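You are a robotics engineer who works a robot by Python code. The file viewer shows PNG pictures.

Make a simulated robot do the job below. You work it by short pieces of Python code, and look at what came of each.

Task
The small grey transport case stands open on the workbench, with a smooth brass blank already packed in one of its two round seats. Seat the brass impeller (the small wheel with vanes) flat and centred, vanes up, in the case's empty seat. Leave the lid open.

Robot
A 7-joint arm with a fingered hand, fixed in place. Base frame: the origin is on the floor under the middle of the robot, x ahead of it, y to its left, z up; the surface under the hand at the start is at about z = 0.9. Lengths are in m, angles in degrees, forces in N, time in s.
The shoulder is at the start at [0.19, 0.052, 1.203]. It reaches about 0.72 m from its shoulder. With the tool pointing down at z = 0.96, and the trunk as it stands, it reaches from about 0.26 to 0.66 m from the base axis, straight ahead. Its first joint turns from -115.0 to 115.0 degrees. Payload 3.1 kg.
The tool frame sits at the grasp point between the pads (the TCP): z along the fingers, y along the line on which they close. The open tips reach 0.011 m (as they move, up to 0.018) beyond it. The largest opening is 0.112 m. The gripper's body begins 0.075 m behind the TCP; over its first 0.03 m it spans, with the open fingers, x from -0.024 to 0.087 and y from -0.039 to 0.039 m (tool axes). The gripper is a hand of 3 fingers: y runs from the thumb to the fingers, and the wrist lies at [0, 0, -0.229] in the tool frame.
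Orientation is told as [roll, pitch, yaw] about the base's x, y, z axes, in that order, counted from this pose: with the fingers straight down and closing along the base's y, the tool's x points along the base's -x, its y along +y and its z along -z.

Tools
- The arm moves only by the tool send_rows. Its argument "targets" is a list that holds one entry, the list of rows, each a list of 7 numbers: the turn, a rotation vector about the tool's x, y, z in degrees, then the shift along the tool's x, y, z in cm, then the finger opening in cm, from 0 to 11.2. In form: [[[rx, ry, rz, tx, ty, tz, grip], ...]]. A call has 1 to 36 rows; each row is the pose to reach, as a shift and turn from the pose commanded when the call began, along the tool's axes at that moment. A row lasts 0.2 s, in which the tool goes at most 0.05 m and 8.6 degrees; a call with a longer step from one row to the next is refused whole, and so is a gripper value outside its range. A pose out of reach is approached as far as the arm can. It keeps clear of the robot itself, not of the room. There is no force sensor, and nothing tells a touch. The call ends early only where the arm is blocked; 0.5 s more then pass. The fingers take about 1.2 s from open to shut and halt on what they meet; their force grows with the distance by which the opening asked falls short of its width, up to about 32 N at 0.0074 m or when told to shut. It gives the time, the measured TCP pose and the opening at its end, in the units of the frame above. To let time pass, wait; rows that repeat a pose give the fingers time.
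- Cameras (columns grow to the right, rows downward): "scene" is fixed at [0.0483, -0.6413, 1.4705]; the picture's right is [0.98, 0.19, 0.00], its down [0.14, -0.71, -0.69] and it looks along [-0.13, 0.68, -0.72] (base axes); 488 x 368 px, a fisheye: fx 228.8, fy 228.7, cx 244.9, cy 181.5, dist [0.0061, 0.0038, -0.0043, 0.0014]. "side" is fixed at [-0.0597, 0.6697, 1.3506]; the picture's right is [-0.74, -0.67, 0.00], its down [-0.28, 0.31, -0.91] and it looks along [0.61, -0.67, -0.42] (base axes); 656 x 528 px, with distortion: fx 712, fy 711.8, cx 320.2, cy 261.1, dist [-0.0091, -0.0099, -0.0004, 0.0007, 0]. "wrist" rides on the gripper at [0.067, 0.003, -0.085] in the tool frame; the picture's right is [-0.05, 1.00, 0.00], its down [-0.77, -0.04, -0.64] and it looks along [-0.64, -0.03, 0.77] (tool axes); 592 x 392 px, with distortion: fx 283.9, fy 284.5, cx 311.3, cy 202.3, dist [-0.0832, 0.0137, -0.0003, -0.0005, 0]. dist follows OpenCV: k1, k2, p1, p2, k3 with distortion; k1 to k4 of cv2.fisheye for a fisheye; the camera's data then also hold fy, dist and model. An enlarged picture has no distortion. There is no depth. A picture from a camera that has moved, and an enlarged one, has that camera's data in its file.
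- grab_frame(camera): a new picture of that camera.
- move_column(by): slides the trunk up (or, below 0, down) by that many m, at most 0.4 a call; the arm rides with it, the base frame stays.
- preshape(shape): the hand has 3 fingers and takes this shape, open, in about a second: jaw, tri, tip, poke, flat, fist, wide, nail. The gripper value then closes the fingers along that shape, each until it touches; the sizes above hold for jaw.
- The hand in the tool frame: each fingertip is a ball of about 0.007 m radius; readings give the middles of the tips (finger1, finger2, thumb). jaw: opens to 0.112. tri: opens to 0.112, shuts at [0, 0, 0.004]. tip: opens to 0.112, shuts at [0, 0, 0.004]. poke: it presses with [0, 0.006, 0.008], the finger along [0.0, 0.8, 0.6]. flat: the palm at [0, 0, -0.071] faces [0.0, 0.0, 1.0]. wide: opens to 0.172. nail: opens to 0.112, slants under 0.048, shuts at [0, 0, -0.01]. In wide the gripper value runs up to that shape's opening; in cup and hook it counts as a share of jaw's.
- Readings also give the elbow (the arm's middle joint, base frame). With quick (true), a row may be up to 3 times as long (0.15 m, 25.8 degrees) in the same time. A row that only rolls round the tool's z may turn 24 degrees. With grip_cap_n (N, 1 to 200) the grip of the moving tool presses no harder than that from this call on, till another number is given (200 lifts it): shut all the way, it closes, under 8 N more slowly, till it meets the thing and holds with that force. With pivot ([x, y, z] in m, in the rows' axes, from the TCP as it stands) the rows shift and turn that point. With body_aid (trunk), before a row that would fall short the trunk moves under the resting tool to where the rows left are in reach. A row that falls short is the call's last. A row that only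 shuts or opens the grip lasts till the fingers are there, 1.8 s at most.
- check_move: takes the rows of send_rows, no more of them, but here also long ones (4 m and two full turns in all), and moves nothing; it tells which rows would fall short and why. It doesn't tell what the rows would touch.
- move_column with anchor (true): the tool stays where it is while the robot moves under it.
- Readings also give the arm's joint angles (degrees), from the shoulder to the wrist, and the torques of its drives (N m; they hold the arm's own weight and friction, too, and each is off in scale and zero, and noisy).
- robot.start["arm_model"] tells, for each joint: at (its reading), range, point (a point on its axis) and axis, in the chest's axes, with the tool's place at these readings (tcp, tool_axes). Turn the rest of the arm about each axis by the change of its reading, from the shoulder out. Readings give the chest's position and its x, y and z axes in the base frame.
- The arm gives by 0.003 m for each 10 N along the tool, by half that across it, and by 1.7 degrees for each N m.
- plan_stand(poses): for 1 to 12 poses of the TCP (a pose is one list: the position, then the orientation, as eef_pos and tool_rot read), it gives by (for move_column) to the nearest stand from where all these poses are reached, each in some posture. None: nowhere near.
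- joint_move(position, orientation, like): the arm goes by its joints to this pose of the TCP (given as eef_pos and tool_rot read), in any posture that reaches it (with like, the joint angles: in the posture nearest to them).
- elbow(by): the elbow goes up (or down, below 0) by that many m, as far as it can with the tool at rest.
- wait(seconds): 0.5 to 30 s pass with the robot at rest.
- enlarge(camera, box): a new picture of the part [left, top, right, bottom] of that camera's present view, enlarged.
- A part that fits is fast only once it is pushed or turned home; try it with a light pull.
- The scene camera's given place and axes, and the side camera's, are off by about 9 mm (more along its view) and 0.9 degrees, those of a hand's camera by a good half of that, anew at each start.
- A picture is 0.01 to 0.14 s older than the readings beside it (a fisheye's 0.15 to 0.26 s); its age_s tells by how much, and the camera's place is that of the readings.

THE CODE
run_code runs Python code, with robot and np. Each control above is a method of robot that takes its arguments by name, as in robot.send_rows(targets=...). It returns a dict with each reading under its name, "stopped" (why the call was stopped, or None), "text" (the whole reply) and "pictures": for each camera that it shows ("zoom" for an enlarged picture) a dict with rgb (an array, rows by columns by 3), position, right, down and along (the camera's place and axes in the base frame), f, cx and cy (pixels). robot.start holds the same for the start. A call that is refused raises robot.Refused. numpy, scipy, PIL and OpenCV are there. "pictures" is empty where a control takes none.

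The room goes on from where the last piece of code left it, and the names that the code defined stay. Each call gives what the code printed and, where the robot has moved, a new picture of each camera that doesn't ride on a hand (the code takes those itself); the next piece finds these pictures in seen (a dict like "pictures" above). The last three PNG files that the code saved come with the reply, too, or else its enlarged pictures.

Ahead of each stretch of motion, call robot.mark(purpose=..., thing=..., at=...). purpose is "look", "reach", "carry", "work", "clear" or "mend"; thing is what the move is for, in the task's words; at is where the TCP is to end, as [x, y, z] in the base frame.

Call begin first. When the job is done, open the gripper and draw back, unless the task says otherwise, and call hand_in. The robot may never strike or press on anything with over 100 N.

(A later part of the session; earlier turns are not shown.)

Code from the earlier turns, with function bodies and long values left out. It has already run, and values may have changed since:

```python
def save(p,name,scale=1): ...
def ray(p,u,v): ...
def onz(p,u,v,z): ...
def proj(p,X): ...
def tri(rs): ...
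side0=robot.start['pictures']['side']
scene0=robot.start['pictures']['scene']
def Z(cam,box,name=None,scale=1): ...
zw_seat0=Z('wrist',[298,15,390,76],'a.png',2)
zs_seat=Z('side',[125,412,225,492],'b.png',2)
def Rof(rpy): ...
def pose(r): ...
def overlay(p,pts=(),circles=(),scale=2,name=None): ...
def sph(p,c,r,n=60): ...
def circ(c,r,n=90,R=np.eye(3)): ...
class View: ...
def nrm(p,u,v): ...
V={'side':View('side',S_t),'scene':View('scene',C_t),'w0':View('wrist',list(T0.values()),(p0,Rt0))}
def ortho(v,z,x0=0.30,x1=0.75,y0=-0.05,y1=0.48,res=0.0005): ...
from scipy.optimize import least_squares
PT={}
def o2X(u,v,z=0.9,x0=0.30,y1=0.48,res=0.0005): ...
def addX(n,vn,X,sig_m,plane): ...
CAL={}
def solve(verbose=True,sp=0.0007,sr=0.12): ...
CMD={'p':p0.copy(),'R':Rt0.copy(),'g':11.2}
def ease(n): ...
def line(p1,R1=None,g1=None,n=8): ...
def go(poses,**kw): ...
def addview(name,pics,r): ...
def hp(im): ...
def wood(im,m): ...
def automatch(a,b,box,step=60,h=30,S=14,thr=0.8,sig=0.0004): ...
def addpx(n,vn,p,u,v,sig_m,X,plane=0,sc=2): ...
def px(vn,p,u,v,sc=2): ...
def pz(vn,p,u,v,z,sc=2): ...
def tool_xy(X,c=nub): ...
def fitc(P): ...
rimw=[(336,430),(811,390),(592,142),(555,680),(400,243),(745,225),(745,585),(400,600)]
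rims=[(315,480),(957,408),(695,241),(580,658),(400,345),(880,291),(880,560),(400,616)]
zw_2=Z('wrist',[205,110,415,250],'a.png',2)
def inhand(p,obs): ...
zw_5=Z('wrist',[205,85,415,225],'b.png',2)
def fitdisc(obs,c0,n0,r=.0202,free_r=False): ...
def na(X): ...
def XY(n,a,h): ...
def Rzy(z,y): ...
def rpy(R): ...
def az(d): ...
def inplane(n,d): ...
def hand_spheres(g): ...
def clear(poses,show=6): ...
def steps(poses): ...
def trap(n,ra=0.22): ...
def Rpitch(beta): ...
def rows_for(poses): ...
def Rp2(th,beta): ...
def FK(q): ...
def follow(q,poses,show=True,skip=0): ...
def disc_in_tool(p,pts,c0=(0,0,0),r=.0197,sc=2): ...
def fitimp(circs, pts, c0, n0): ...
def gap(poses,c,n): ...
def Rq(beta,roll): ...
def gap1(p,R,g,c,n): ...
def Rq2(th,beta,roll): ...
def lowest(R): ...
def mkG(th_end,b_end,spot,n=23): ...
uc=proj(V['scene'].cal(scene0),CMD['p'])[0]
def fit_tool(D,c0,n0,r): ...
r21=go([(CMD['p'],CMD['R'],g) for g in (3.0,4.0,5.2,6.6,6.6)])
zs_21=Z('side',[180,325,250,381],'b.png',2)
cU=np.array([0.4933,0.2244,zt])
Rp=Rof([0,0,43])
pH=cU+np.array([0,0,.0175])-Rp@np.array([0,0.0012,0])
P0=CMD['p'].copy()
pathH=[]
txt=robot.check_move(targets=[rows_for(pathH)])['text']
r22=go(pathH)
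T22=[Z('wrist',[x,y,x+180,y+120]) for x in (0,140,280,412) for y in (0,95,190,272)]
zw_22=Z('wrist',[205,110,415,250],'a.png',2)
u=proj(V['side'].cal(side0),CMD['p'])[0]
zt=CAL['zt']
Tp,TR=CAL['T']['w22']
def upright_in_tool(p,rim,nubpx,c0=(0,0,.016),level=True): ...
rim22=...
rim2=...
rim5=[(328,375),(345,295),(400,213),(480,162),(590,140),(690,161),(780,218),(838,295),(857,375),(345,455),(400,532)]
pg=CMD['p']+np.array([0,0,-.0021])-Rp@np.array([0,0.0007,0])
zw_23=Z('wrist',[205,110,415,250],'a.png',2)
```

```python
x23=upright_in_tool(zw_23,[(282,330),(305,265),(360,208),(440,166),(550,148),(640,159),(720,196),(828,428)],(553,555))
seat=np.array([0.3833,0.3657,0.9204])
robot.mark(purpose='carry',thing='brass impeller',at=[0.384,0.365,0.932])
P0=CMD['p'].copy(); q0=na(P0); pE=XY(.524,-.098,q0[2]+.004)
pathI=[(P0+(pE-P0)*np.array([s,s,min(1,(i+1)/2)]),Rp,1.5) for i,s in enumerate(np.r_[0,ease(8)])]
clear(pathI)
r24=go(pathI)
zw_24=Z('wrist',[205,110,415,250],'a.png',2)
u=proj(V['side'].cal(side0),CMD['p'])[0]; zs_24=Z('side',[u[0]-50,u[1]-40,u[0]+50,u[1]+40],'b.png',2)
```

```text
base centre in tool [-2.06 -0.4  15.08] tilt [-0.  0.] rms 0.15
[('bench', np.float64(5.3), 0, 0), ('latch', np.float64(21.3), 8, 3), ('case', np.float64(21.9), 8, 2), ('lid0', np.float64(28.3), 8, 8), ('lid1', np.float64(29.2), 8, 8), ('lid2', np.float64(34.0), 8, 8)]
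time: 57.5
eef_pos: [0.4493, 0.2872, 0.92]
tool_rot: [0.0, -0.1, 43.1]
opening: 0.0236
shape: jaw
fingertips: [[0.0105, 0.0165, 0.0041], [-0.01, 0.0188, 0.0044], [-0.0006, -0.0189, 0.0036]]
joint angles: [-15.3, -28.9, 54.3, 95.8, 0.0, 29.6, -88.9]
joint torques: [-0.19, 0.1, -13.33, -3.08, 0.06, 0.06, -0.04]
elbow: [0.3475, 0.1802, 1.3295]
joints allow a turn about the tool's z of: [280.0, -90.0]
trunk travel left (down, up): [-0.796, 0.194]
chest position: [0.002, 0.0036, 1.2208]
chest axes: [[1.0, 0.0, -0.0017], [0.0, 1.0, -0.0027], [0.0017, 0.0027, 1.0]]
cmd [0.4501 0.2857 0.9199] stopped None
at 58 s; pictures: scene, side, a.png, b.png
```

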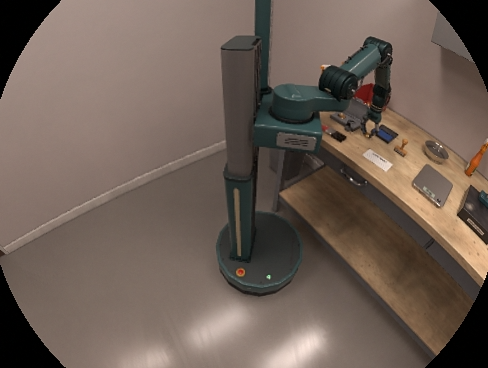

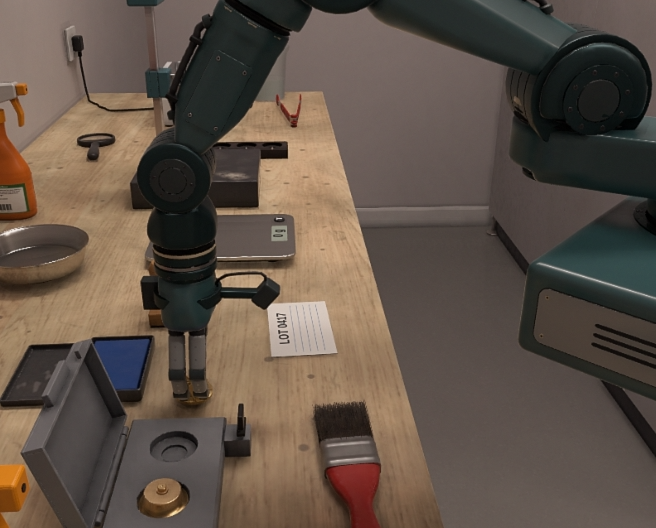

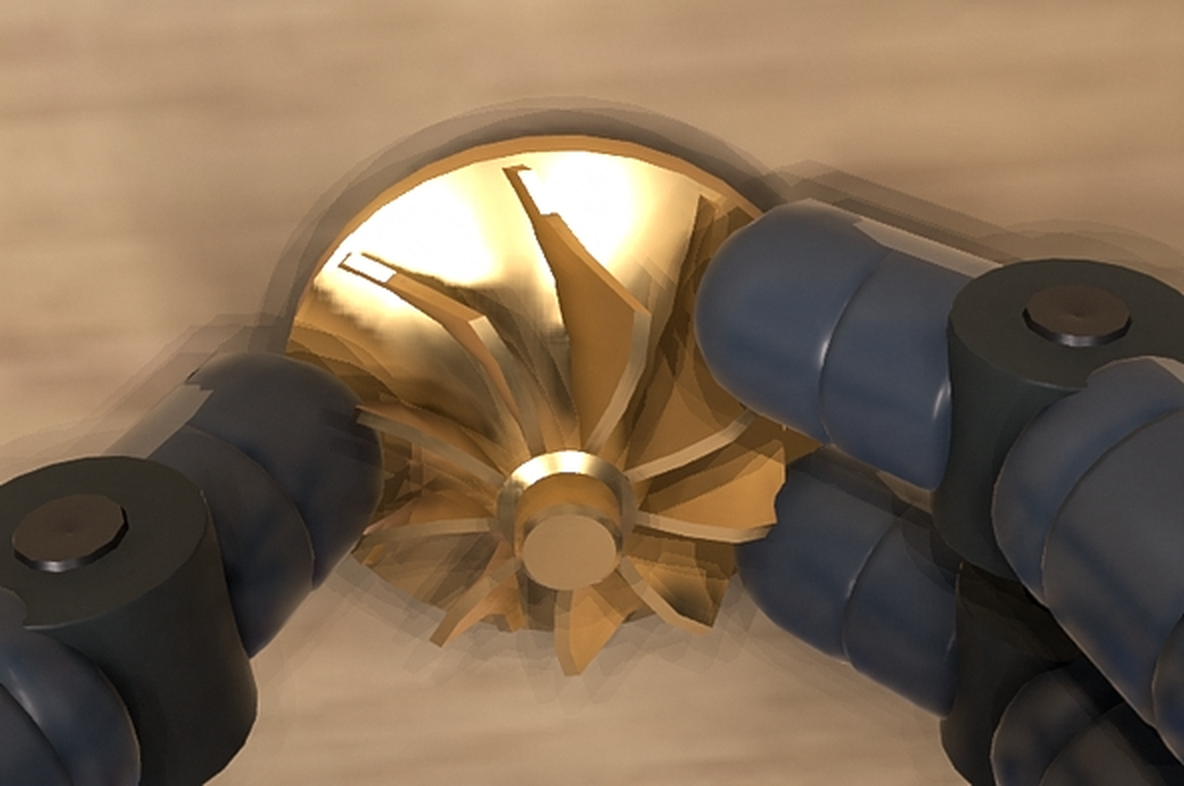

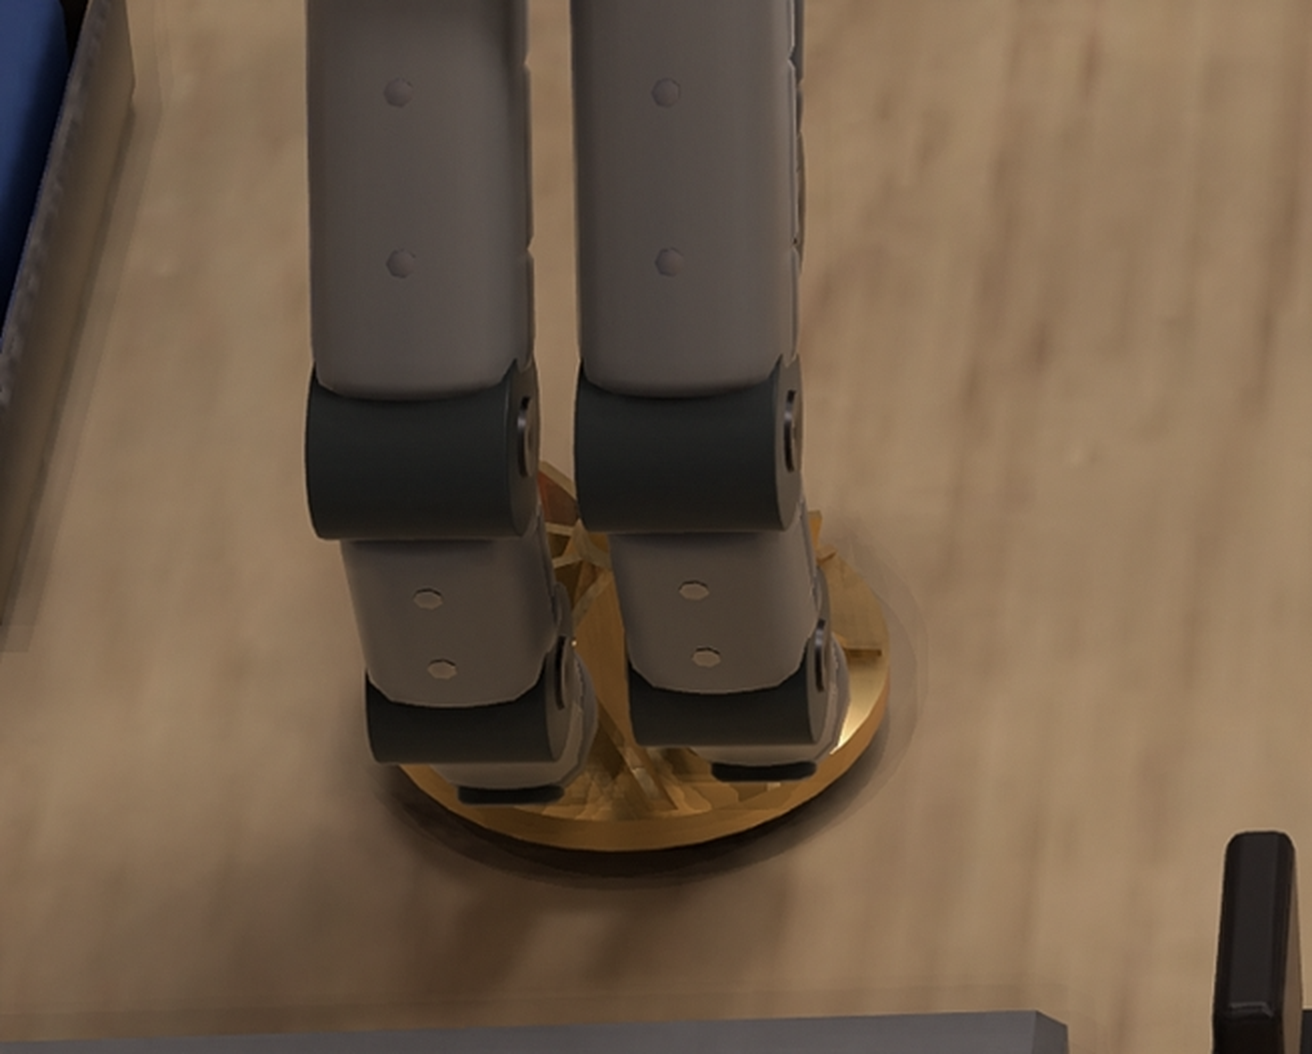

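```python
rim23=[(282,330),(305,265),(360,208),(440,166),(550,148),(640,159),(720,196),(828,428)]
rim24=[(290,335),(315,272),(370,212),(450,168),(565,150),(650,162),(735,203),(400,582),(540,631)]
for lv in (True,False):
    upright_in_tool(zw_23,rim23,(553,555),level=lv); x24=upright_in_tool(zw_24,rim24,(570,553),level=lv)
T24=[Z('wrist',[x,y,x+180,y+120]) for x in (0,140,280,412) for y in (0,95,190,272)]
addview('w24',T24,r24); automatch('w24','w0',(0.34,0.56,0.18,0.40),step=30,h=22,thr=.7)
solve(verbose=False); Tp,TR=CAL['T']['w24']; print(Tp,Tp-CMD['p'],CAL['zt'])
s24=[(402,768),(450,795),(530,817),(610,822),(700,812),(790,780),(850,735),(888,660),(868,590)]
c24,n24,Rd=fitimp([('w24',zw_24,rim24,.003,.0202,1),('side',zs_24,s24,.003,.0202,.7)],[('w24',zw_24,(570,553),.0204)],Tp+TR@x24[:3],[0,0.001,-1])
print(TR.T@(c24-Tp)*1e3,TR.T@n24)
overlay(V['w24'].cal(zw_24),[c24-n24*.0204],[circ(c24-n24*.003,.0202,R=Rd),circ(c24-n24*.0151,.0151,R=Rd,n=40)],name='a.png')
overlay(V['side'].cal(zs_24),[c24-n24*.0204],[circ(c24-n24*.003,.0202,R=Rd)],name='b.png')
uc=proj(V['scene'].cal(scene0),CMD['p'])[0]; zc_24=Z('scene',[uc[0]-14,uc[1]-14,uc[0]+12,uc[1]+12],'c.png',2)
```

```text
base centre in tool [-2.06 -0.4  15.08] tilt [-0.  0.] rms 0.15
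base centre in tool [-1.27  0.58 12.84] tilt [0.4 0.2] rms 0.7
base centre in tool [-2.17 -0.71 13.97] tilt [2.9 1.5] rms 0.1
base centre in tool [-2.74 -0.11 14.39] tilt [3.9 2.7] rms 0.16
w24 tool [0.4504 0.2865 0.9199] [0.4493 0.2872 0.92  ] [0.4516 0.2858 0.9198]
w24 w0 21 [-0.0318 -0.4635] [0.152  0.1905]
[0.4501 0.2865 0.9199] [ 0.      0.0008 -0.    ] 0.9006095365699016
centre [0.4525 0.2884 0.9048] [ 0.5276 -0.0977  0.0042] tilt 175.5 azim -3.8 rms 0.31 low: face 2.7 rim 5.6 vane 18.1
[-3.014  -0.2992 15.0236] [-0.0528 -0.056   0.997 ]
at 58 s; pictures: a.png, b.png, c.png
```

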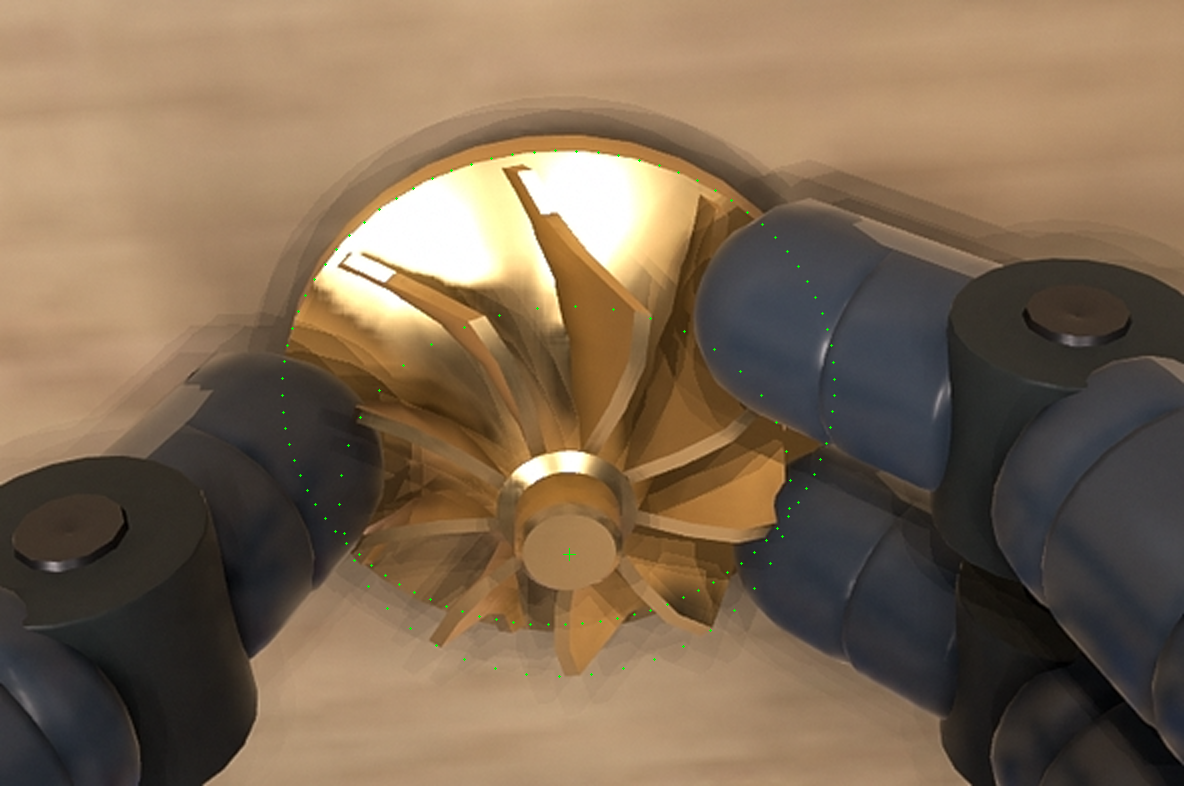

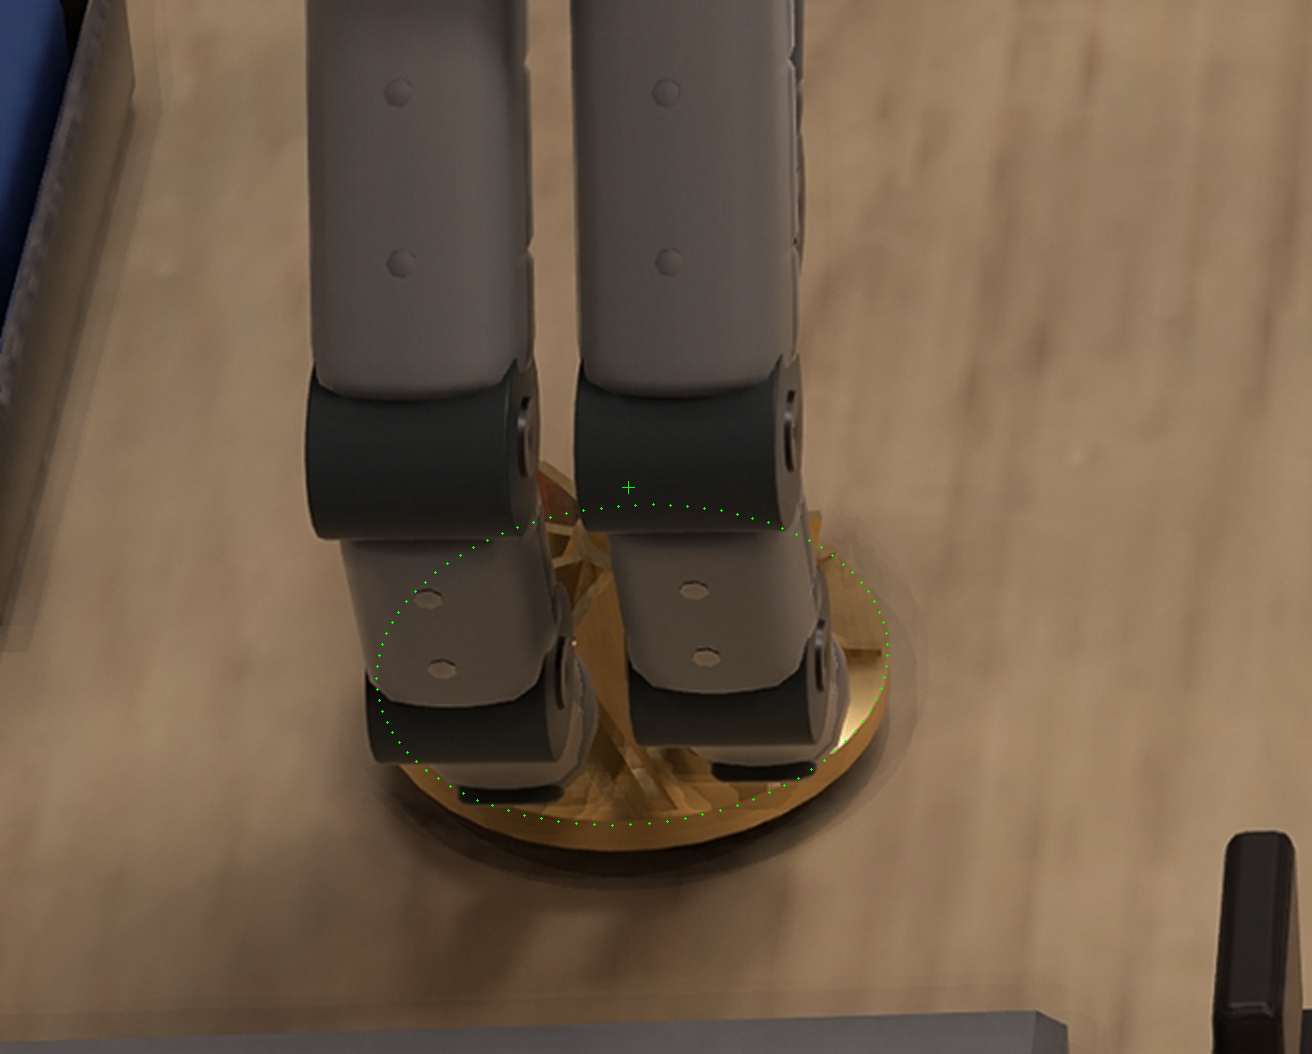

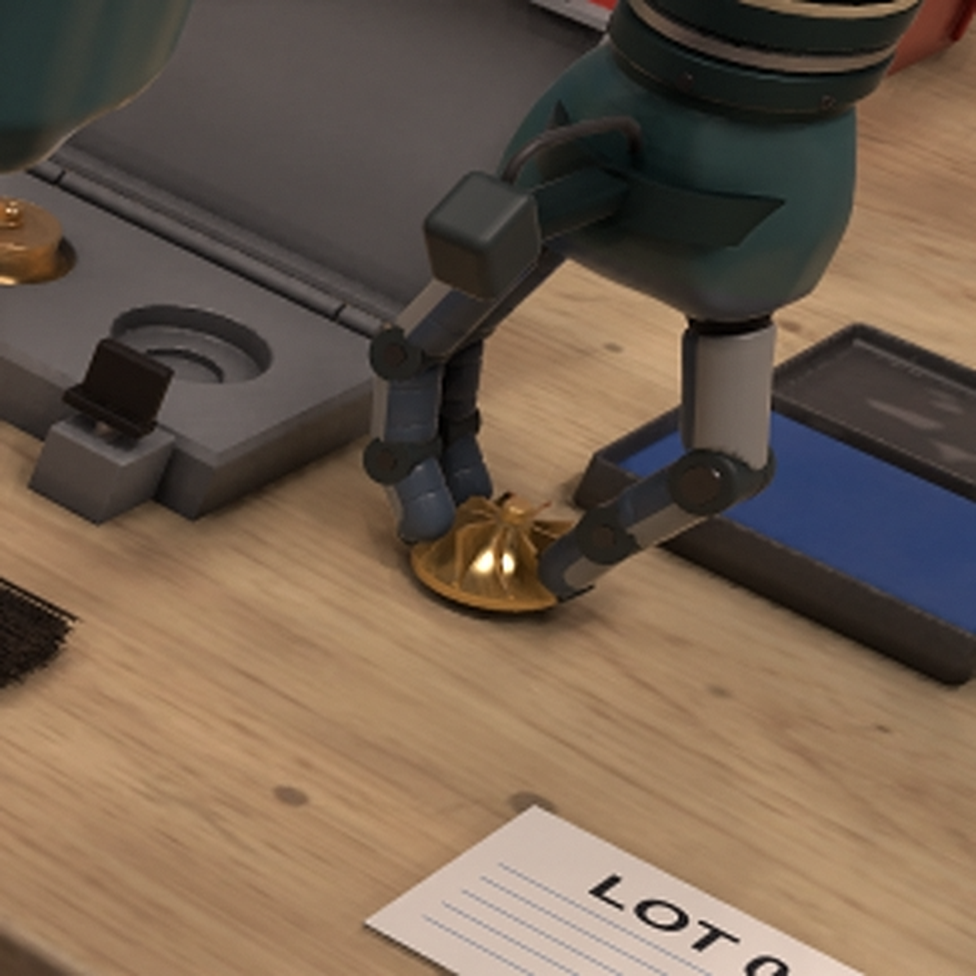

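```python
r25=robot.wait(seconds=1.5); print(r25['opening'],r25['fingertips'],r25['time'])
zw_25=Z('wrist',[205,110,415,250],'a.png',2)
```

```text
0.0236 [[0.0105, 0.0165, 0.0041], [-0.01, 0.0188, 0.0044], [-0.0006, -0.0189, 0.0036]] 59.0
at 59 s; pictures: scene, side, a.png
```

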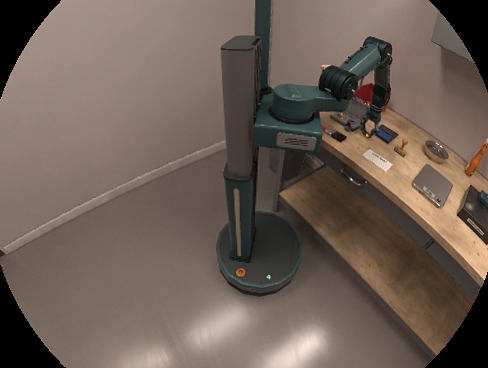

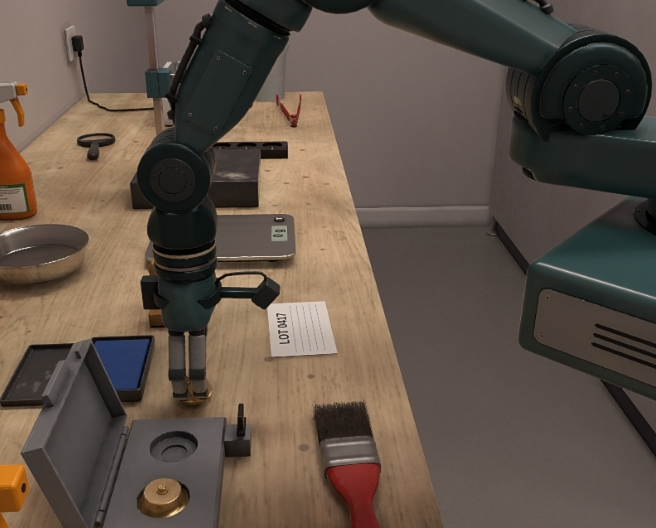

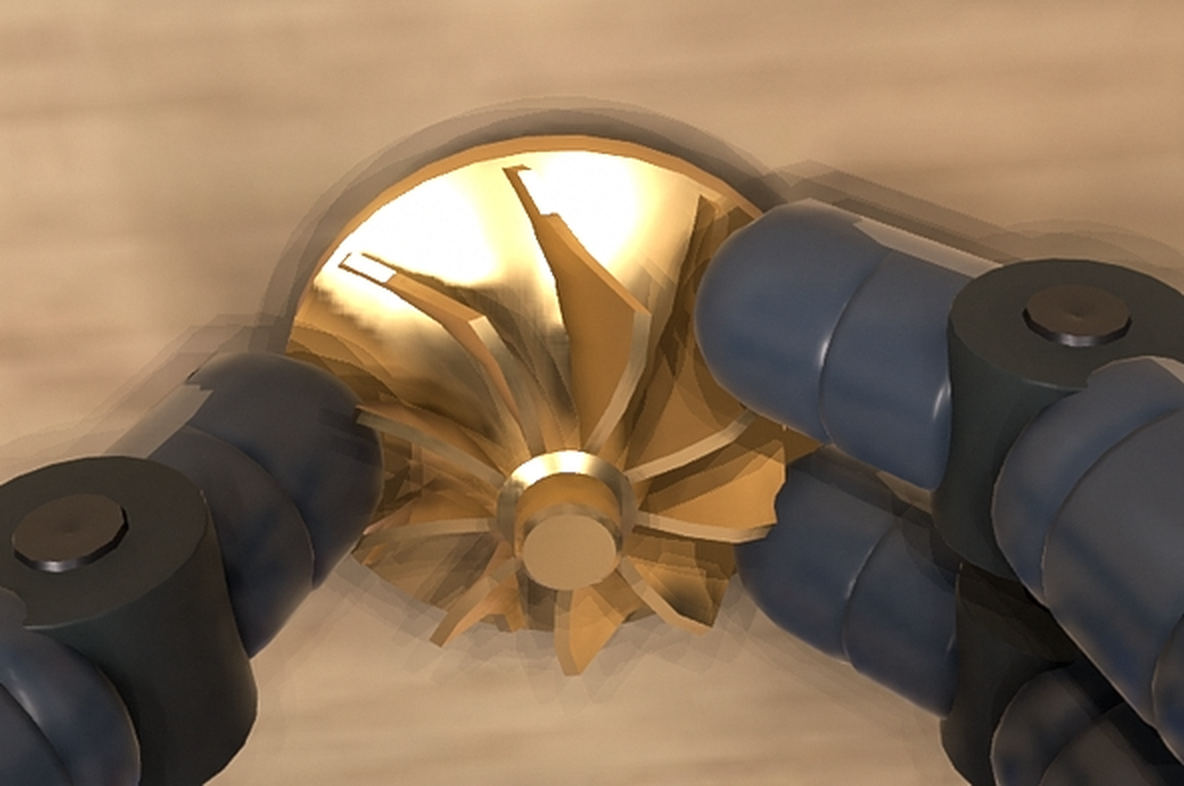

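```python
cT=TR.T@(c24-Tp); nT=TR.T@n24
hov=np.array([seat[0],seat[1],0])-Rp@np.array([cT[0],cT[1],0])-np.array([0,0.0004,0]); hov[2]=seat[2]+cT[2]+.0016+.0033
P0=CMD['p'].copy(); pathJ=[]; n=15
for i in range(1,n+1):
    sz=0.5-0.5*np.cos(np.pi*min(1,i/6)); sx=0.5-0.5*np.cos(np.pi*np.clip((i-2)/(n-2),0,1))
    p=P0+(hov-P0)*np.array([sx,sx,sz]); p[2]+=.002*sz*np.sin(np.pi*min(1,max(0,(i-3)/(n-3))))
    pathJ.append((p,Rp,1.5))
print(np.array([na(q[0]) for q in pathJ])); steps(pathJ); clear(pathJ)
robot.mark(purpose='carry',thing='brass impeller',at=[float(hov[0].round(4)),float(hov[1].round(4)),0.932])
r26=go(pathJ)
T26=[Z('wrist',[x,y,x+180,y+120]) for x in (0,140,280,412) for y in (0,95,190,272)]
addview('w26',T26,r26)
zw_26=Z('wrist',[205,110,415,250],'a.png',2)
zs_26=Z('side',[125,400,225,480],'b.png',2)
uc=proj(V['scene'].cal(scene0),CMD['p'])[0]; zc_26=Z('scene',[uc[0]-12,uc[1]-12,uc[0]+12,uc[1]+12],'c.png',2)
```

```text
[[ 0.524  -0.098   0.0207]
 [ 0.524  -0.098   0.0244]
 [ 0.524  -0.0965  0.0295]
 [ 0.5241 -0.092   0.035 ]
 [ 0.5243 -0.0849  0.0393]
 [ 0.5245 -0.0755  0.0411]
 [ 0.5248 -0.0644  0.0415]
 [ 0.5251 -0.0522  0.0417]
 [ 0.5254 -0.0397  0.0417]
 [ 0.5257 -0.0275  0.0417]
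 [ 0.5259 -0.0164  0.0415]
 [ 0.5261 -0.007   0.0411]
 [ 0.5263  0.0001  0.0407]
 [ 0.5264  0.0045  0.0402]
 [ 0.5264  0.0061  0.0397]]
max step 0.0125 0.0 rows 15
[('case', np.float64(7.2), 14, 0), ('bench', np.float64(8.7), 0, 0), ('blank', np.float64(16.1), 14, 6), ('latch', np.float64(17.8), 7, 1), ('lid5', np.float64(21.1), 14, 19), ('lid4', np.float64(23.7), 14, 19)]
time: 62.3
eef_pos: [0.3807, 0.363, 0.9401]
tool_rot: [0.0, -0.1, 43.1]
opening: 0.0236
shape: jaw
fingertips: [[0.0105, 0.0165, 0.0041], [-0.01, 0.0188, 0.0044], [-0.0006, -0.0189, 0.0036]]
joint angles: [-24.9, -32.6, 51.3, 95.7, 0.0, 32.8, -75.5]
joint torques: [-0.22, -0.18, -12.76, -3.15, 0.0, -0.03, 0.08]
elbow: [0.2992, 0.2314, 1.3443]
joints allow a turn about the tool's z of: [260.0, -100.0]
trunk travel left (down, up): [-0.796, 0.194]
chest position: [0.0016, 0.004, 1.2208]
chest axes: [[1.0, 0.0, -0.0014], [0.0, 1.0, -0.0031], [0.0014, 0.0031, 1.0]]
cmd [0.3809 0.3635 0.9403] stopped None
w26 tool [0.381  0.363  0.9398] [0.3807 0.363  0.9401] [0.3813 0.3631 0.9394]
at 62 s; pictures: scene, side, a.png, b.png, c.png
```

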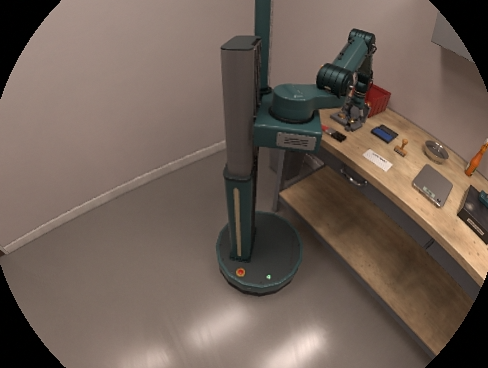

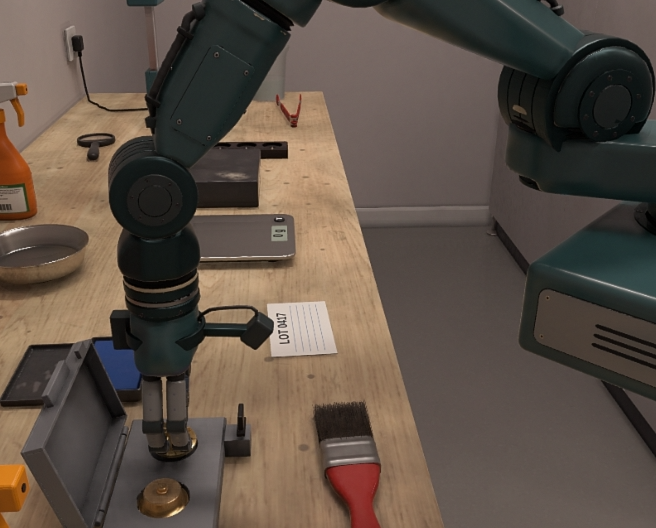

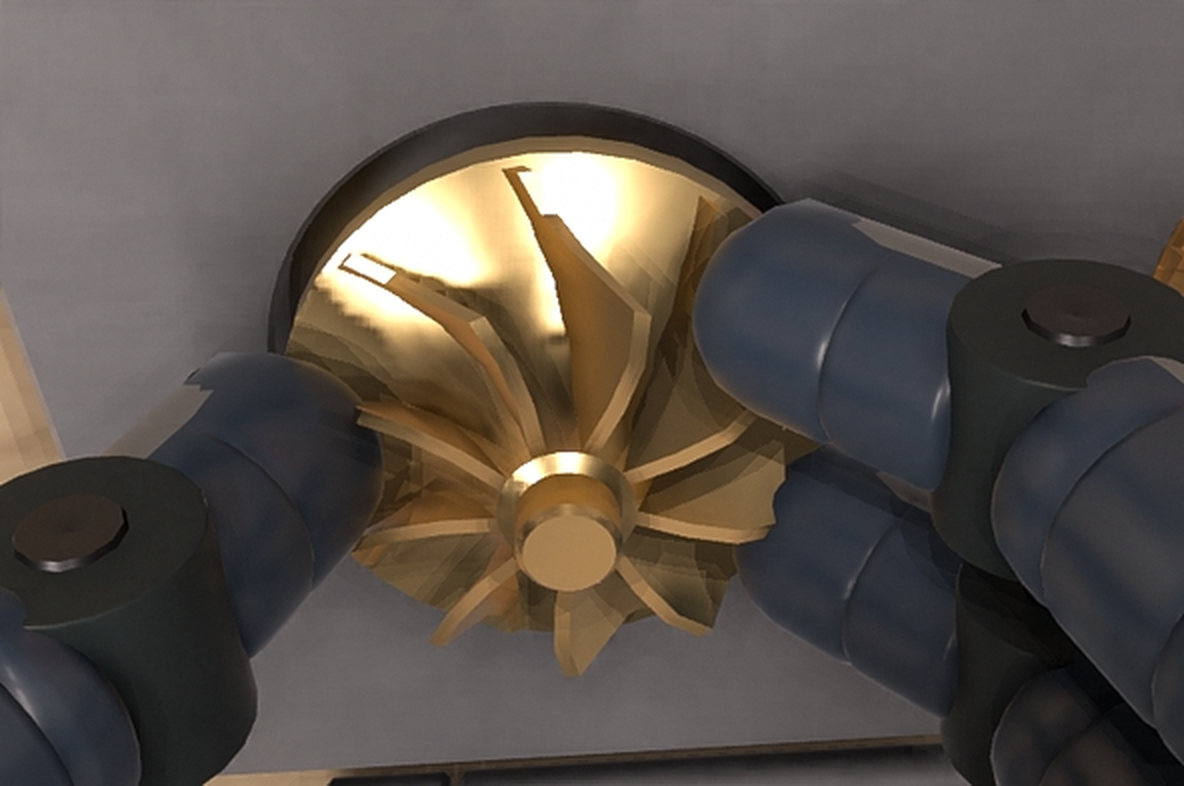

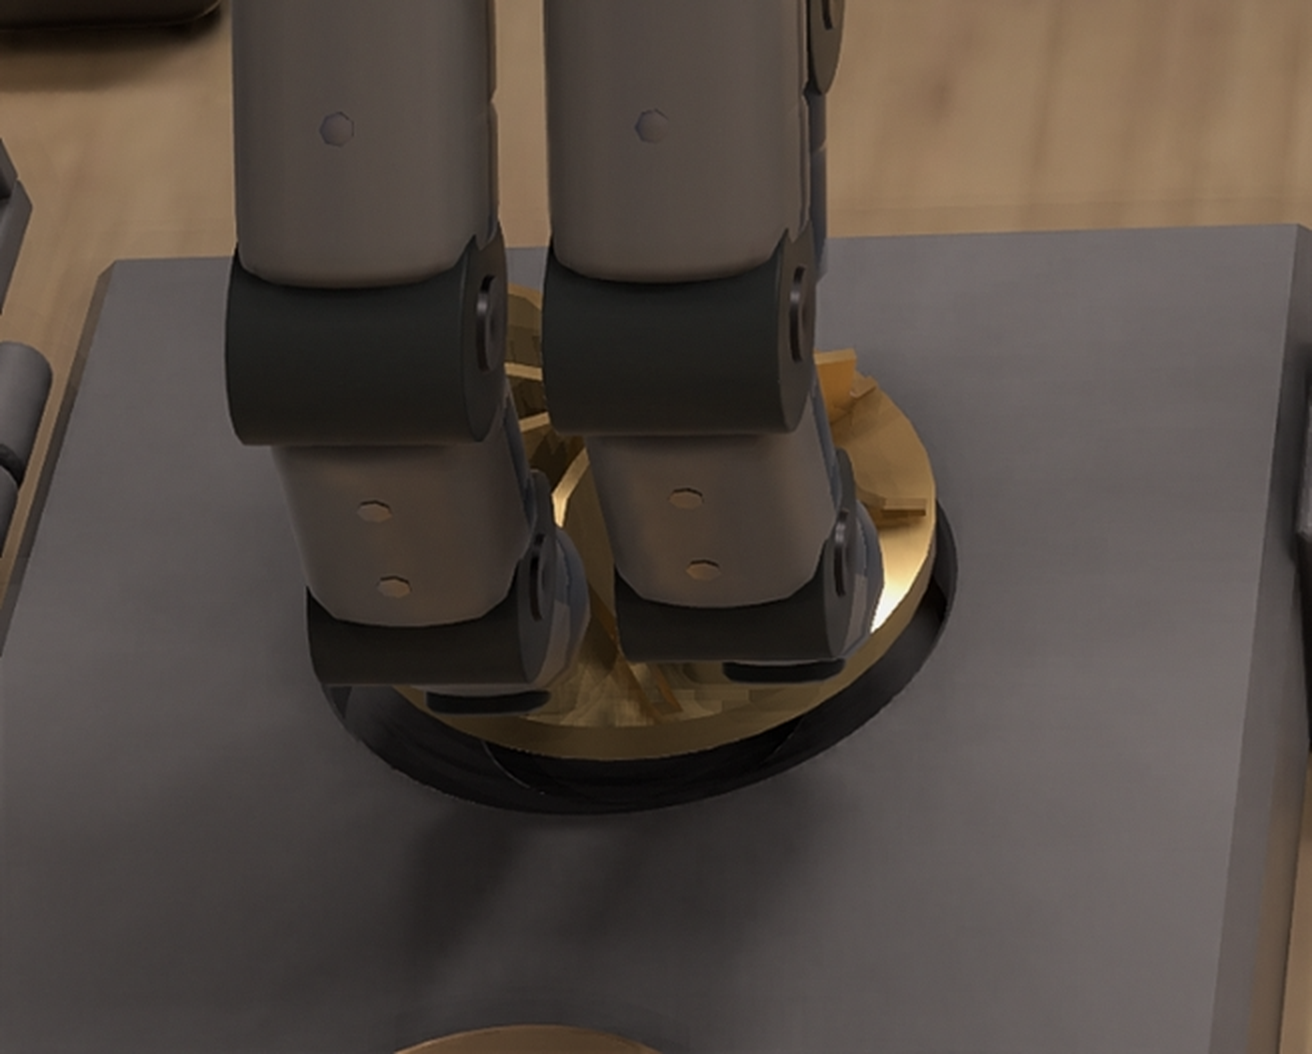

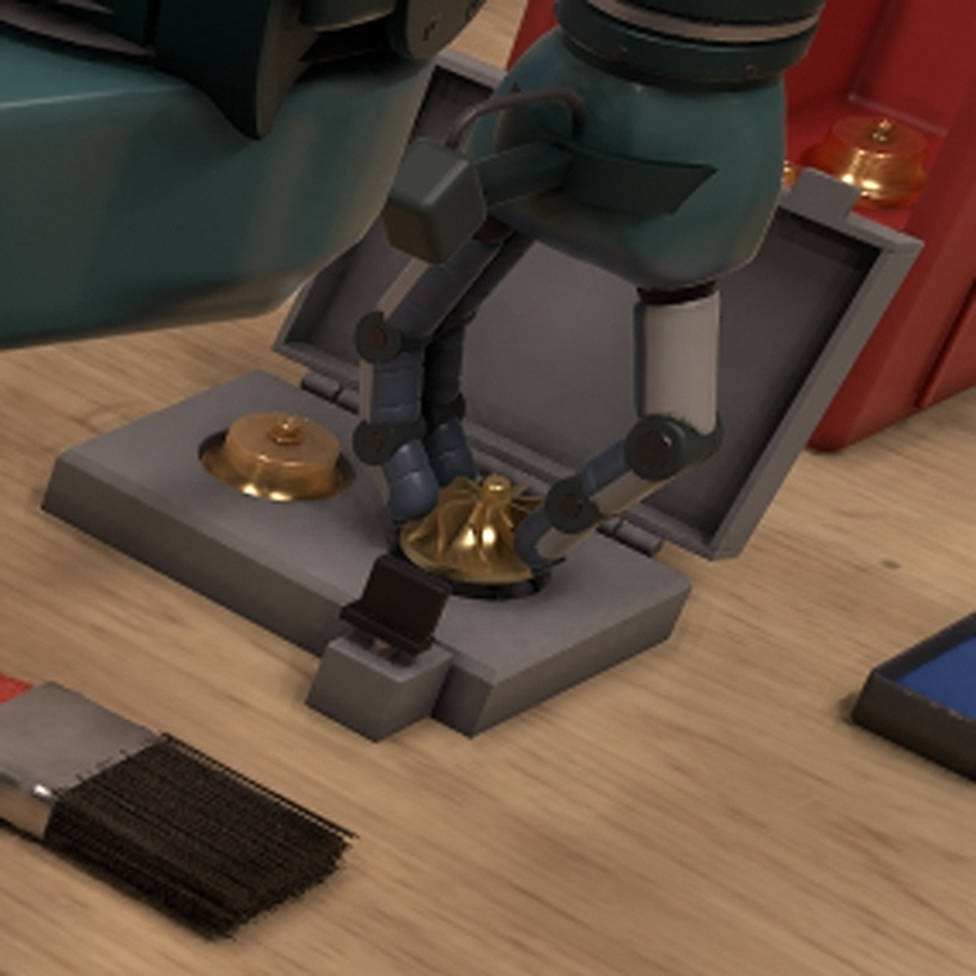

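```python
automatch('w26','w5',(0.30,0.52,0.20,0.42),step=30,h=22,thr=.7)
solve(verbose=False); Tp,TR=CAL['T']['w26']; print(Tp,Tp-CMD['p'],CAL['zt'])
rim26=[(290,335),(315,272),(370,213),(450,169),(565,151),(650,163),(735,204),(400,584),(540,632)]
s26=[(395,688),(450,711),(520,725),(580,727),(680,716),(780,686),(870,632),(920,565),(935,495),(915,430),(880,390)]
c26,n26,Rd=fitimp([('w26',zw_26,rim26,.003,.0202,1),('side',zs_26,s26,.003,.0202,.7)],[('w26',zw_26,(569,554),.0204)],Tp+TR@cT,TR@nT)
rw=[(268,335),(280,270),(320,205),(385,146),(465,112),(548,101),(630,110),(710,143),(785,203)]
rs=[(326,690),(360,745),(430,790),(510,810),(590,814),(700,797),(800,760),(890,697),(945,620),(957,565),(940,505)]
for z in (0.9198,0.9203,0.9208):
    print(z,fitc([pz('w26',zw_26,*a,z) for a in rw]),fitc([pz('side',zs_26,*a,z) for a in rs]))
cS,nS,_=fitimp([('w26',zw_26,rw,0,.0219,1),('side',zs_26,rs,0,.0219,.7),('w5',zw_5,rim5,0,.0219,1),('side',zs_seat,rims,0,.0219,.7)],[],seat,[0,0.001,1])
print('imp - seat',(c26-cS)*1e3,'in tool',Rp.T@(c26-cS)*1e3, 'in hand',TR.T@(c26-Tp)*1e3)
q=V['w26'].cal(zw_26); overlay(q,[],[circ(c26-n26*.003,.0202,R=Rd),circ(cS,.0219)],name='a.png')
q=V['side'].cal(zs_26); overlay(q,[],[circ(c26-n26*.003,.0202,R=Rd),circ(cS,.0219)],name='b.png')
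```

```text
w26 w5 13 [-0.763  -1.2792] [0.0888 0.1193]
[0.3805 0.3634 0.9393] [-0.0004 -0.     -0.001 ] 0.9006840249399499
centre [0.383  0.3653 0.9244] [0.5292 0.006  0.0238] tilt 175.4 azim -1.8 rms 0.36 low: face 22.2 rim 25.2 vane 37.7
0.9198 (array([0.3841, 0.3658]), np.float64(0.02209483867099583), np.float64(6.727167905346889e-05)) (array([0.3844, 0.3653]), np.float64(0.02205416034031438), np.float64(0.00013966905487058082))
0.9203 (array([0.3838, 0.3656]), np.float64(0.0219864598485433), np.float64(6.694170038885146e-05)) (array([0.3839, 0.3656]), np.float64(0.02202846264365127), np.float64(0.00013950631129071655))
0.9208 (array([0.3835, 0.3654]), np.float64(0.021878081026105972), np.float64(6.661172172420278e-05)) (array([0.3834, 0.366 ]), np.float64(0.022002764946991528), np.float64(0.00013934356771085754))
centre [0.3837 0.3656 0.9202] [0.5299 0.0057 0.0196] tilt 0.7 azim 42.8 rms 0.13 low: face 19.3 rim 16.3 vane 4.3
imp - seat [-0.7161 -0.2467  4.2588] in tool [ 0.692   0.308  -4.2588] in hand [-3.0504 -0.3108 14.8754]
at 62 s; pictures: a.png, b.png
```

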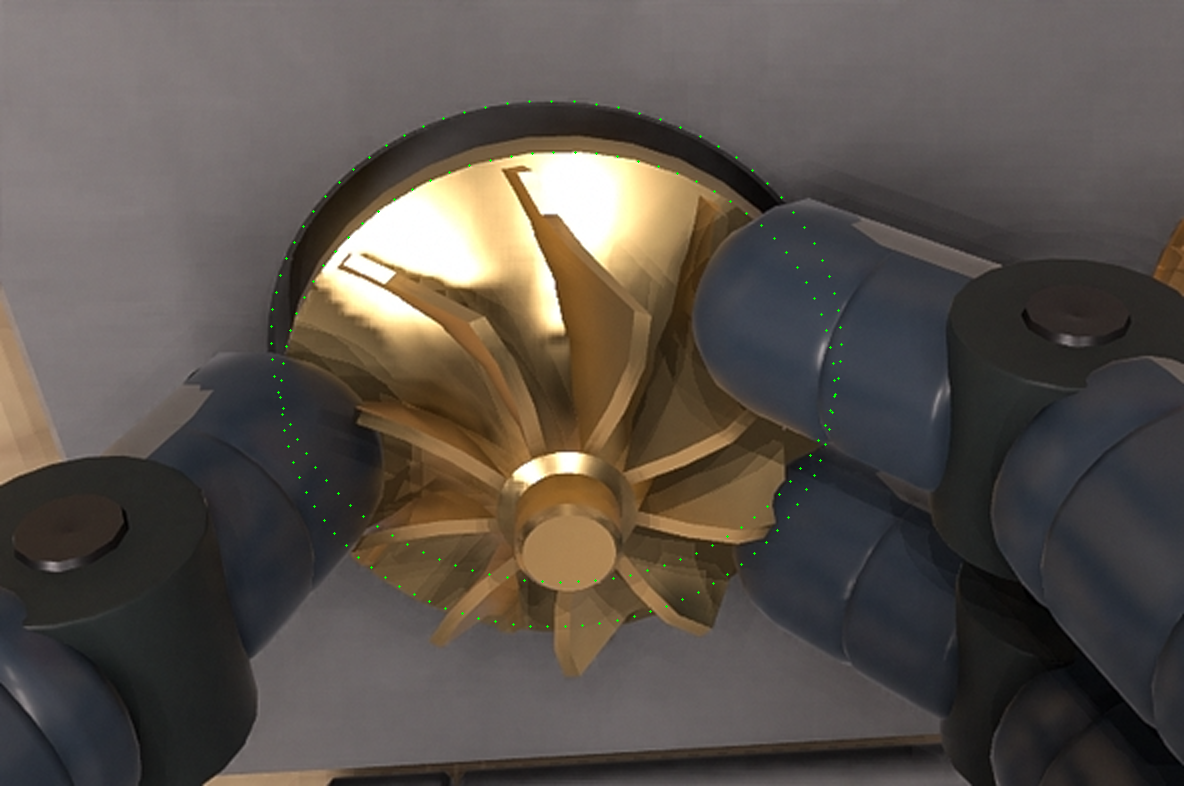

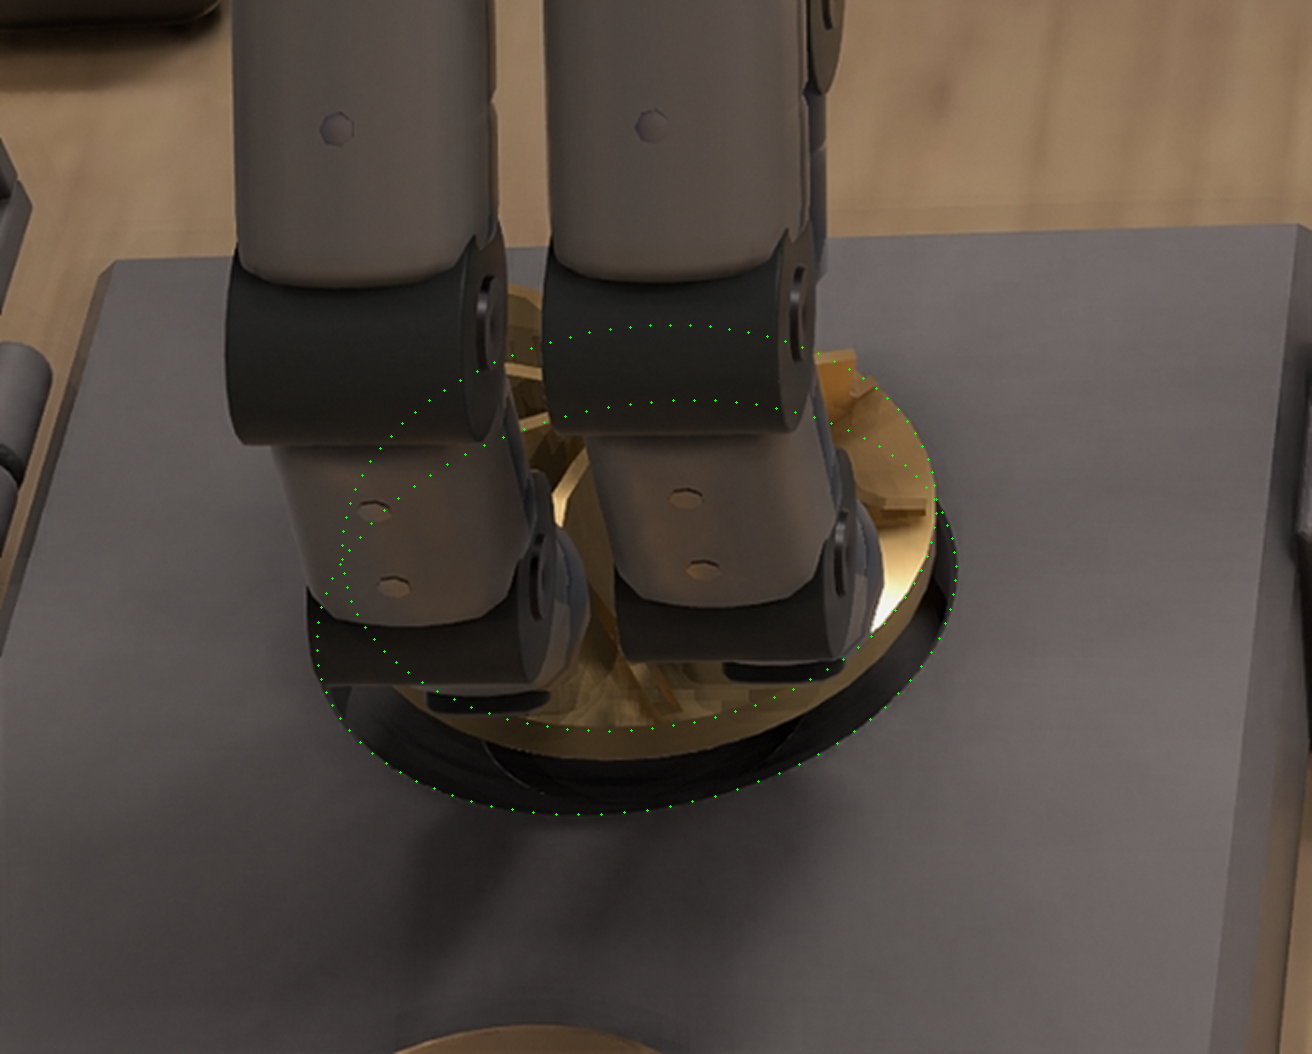

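```python
P0=CMD['p'].copy(); d=np.array([0.0008,0.00025,-0.0073])
seq=[(P0+d*np.array([a,a,b]),Rp,1.5) for a,b in ((.7,.08),(1,.25),(1,.5),(1,.75),(1,.93),(1,1))]
r27=go(seq)
zw_27=Z('wrist',[205,110,415,250],'a.png',2)
zs_27=Z('side',[125,400,225,480],'b.png',2)
zc_27=Z('scene',[uc[0]-12,uc[1]-12,uc[0]+12,uc[1]+12],'c.png',2)
```

```text
time: 63.9
eef_pos: [0.3803, 0.3644, 0.9324]
tool_rot: [0.0, -0.1, 43.1]
opening: 0.0237
shape: jaw
fingertips: [[0.0105, 0.0165, 0.0041], [-0.01, 0.0188, 0.0044], [-0.0006, -0.0189, 0.0036]]
joint angles: [-25.1, -32.4, 52.7, 95.0, 0.0, 32.1, -75.7]
joint torques: [0.36, 0.27, -13.3, -3.67, -0.03, 0.06, -0.02]
elbow: [0.3012, 0.2341, 1.3368]
joints allow a turn about the tool's z of: [260.0, -100.0]
trunk travel left (down, up): [-0.796, 0.194]
chest position: [0.0016, 0.0041, 1.2208]
chest axes: [[1.0, 0.0, -0.0014], [0.0, 1.0, -0.0031], [0.0014, 0.0031, 1.0]]
cmd [0.3817 0.3637 0.933 ] stopped None
at 64 s; pictures: scene, side, a.png, b.png, c.png
```

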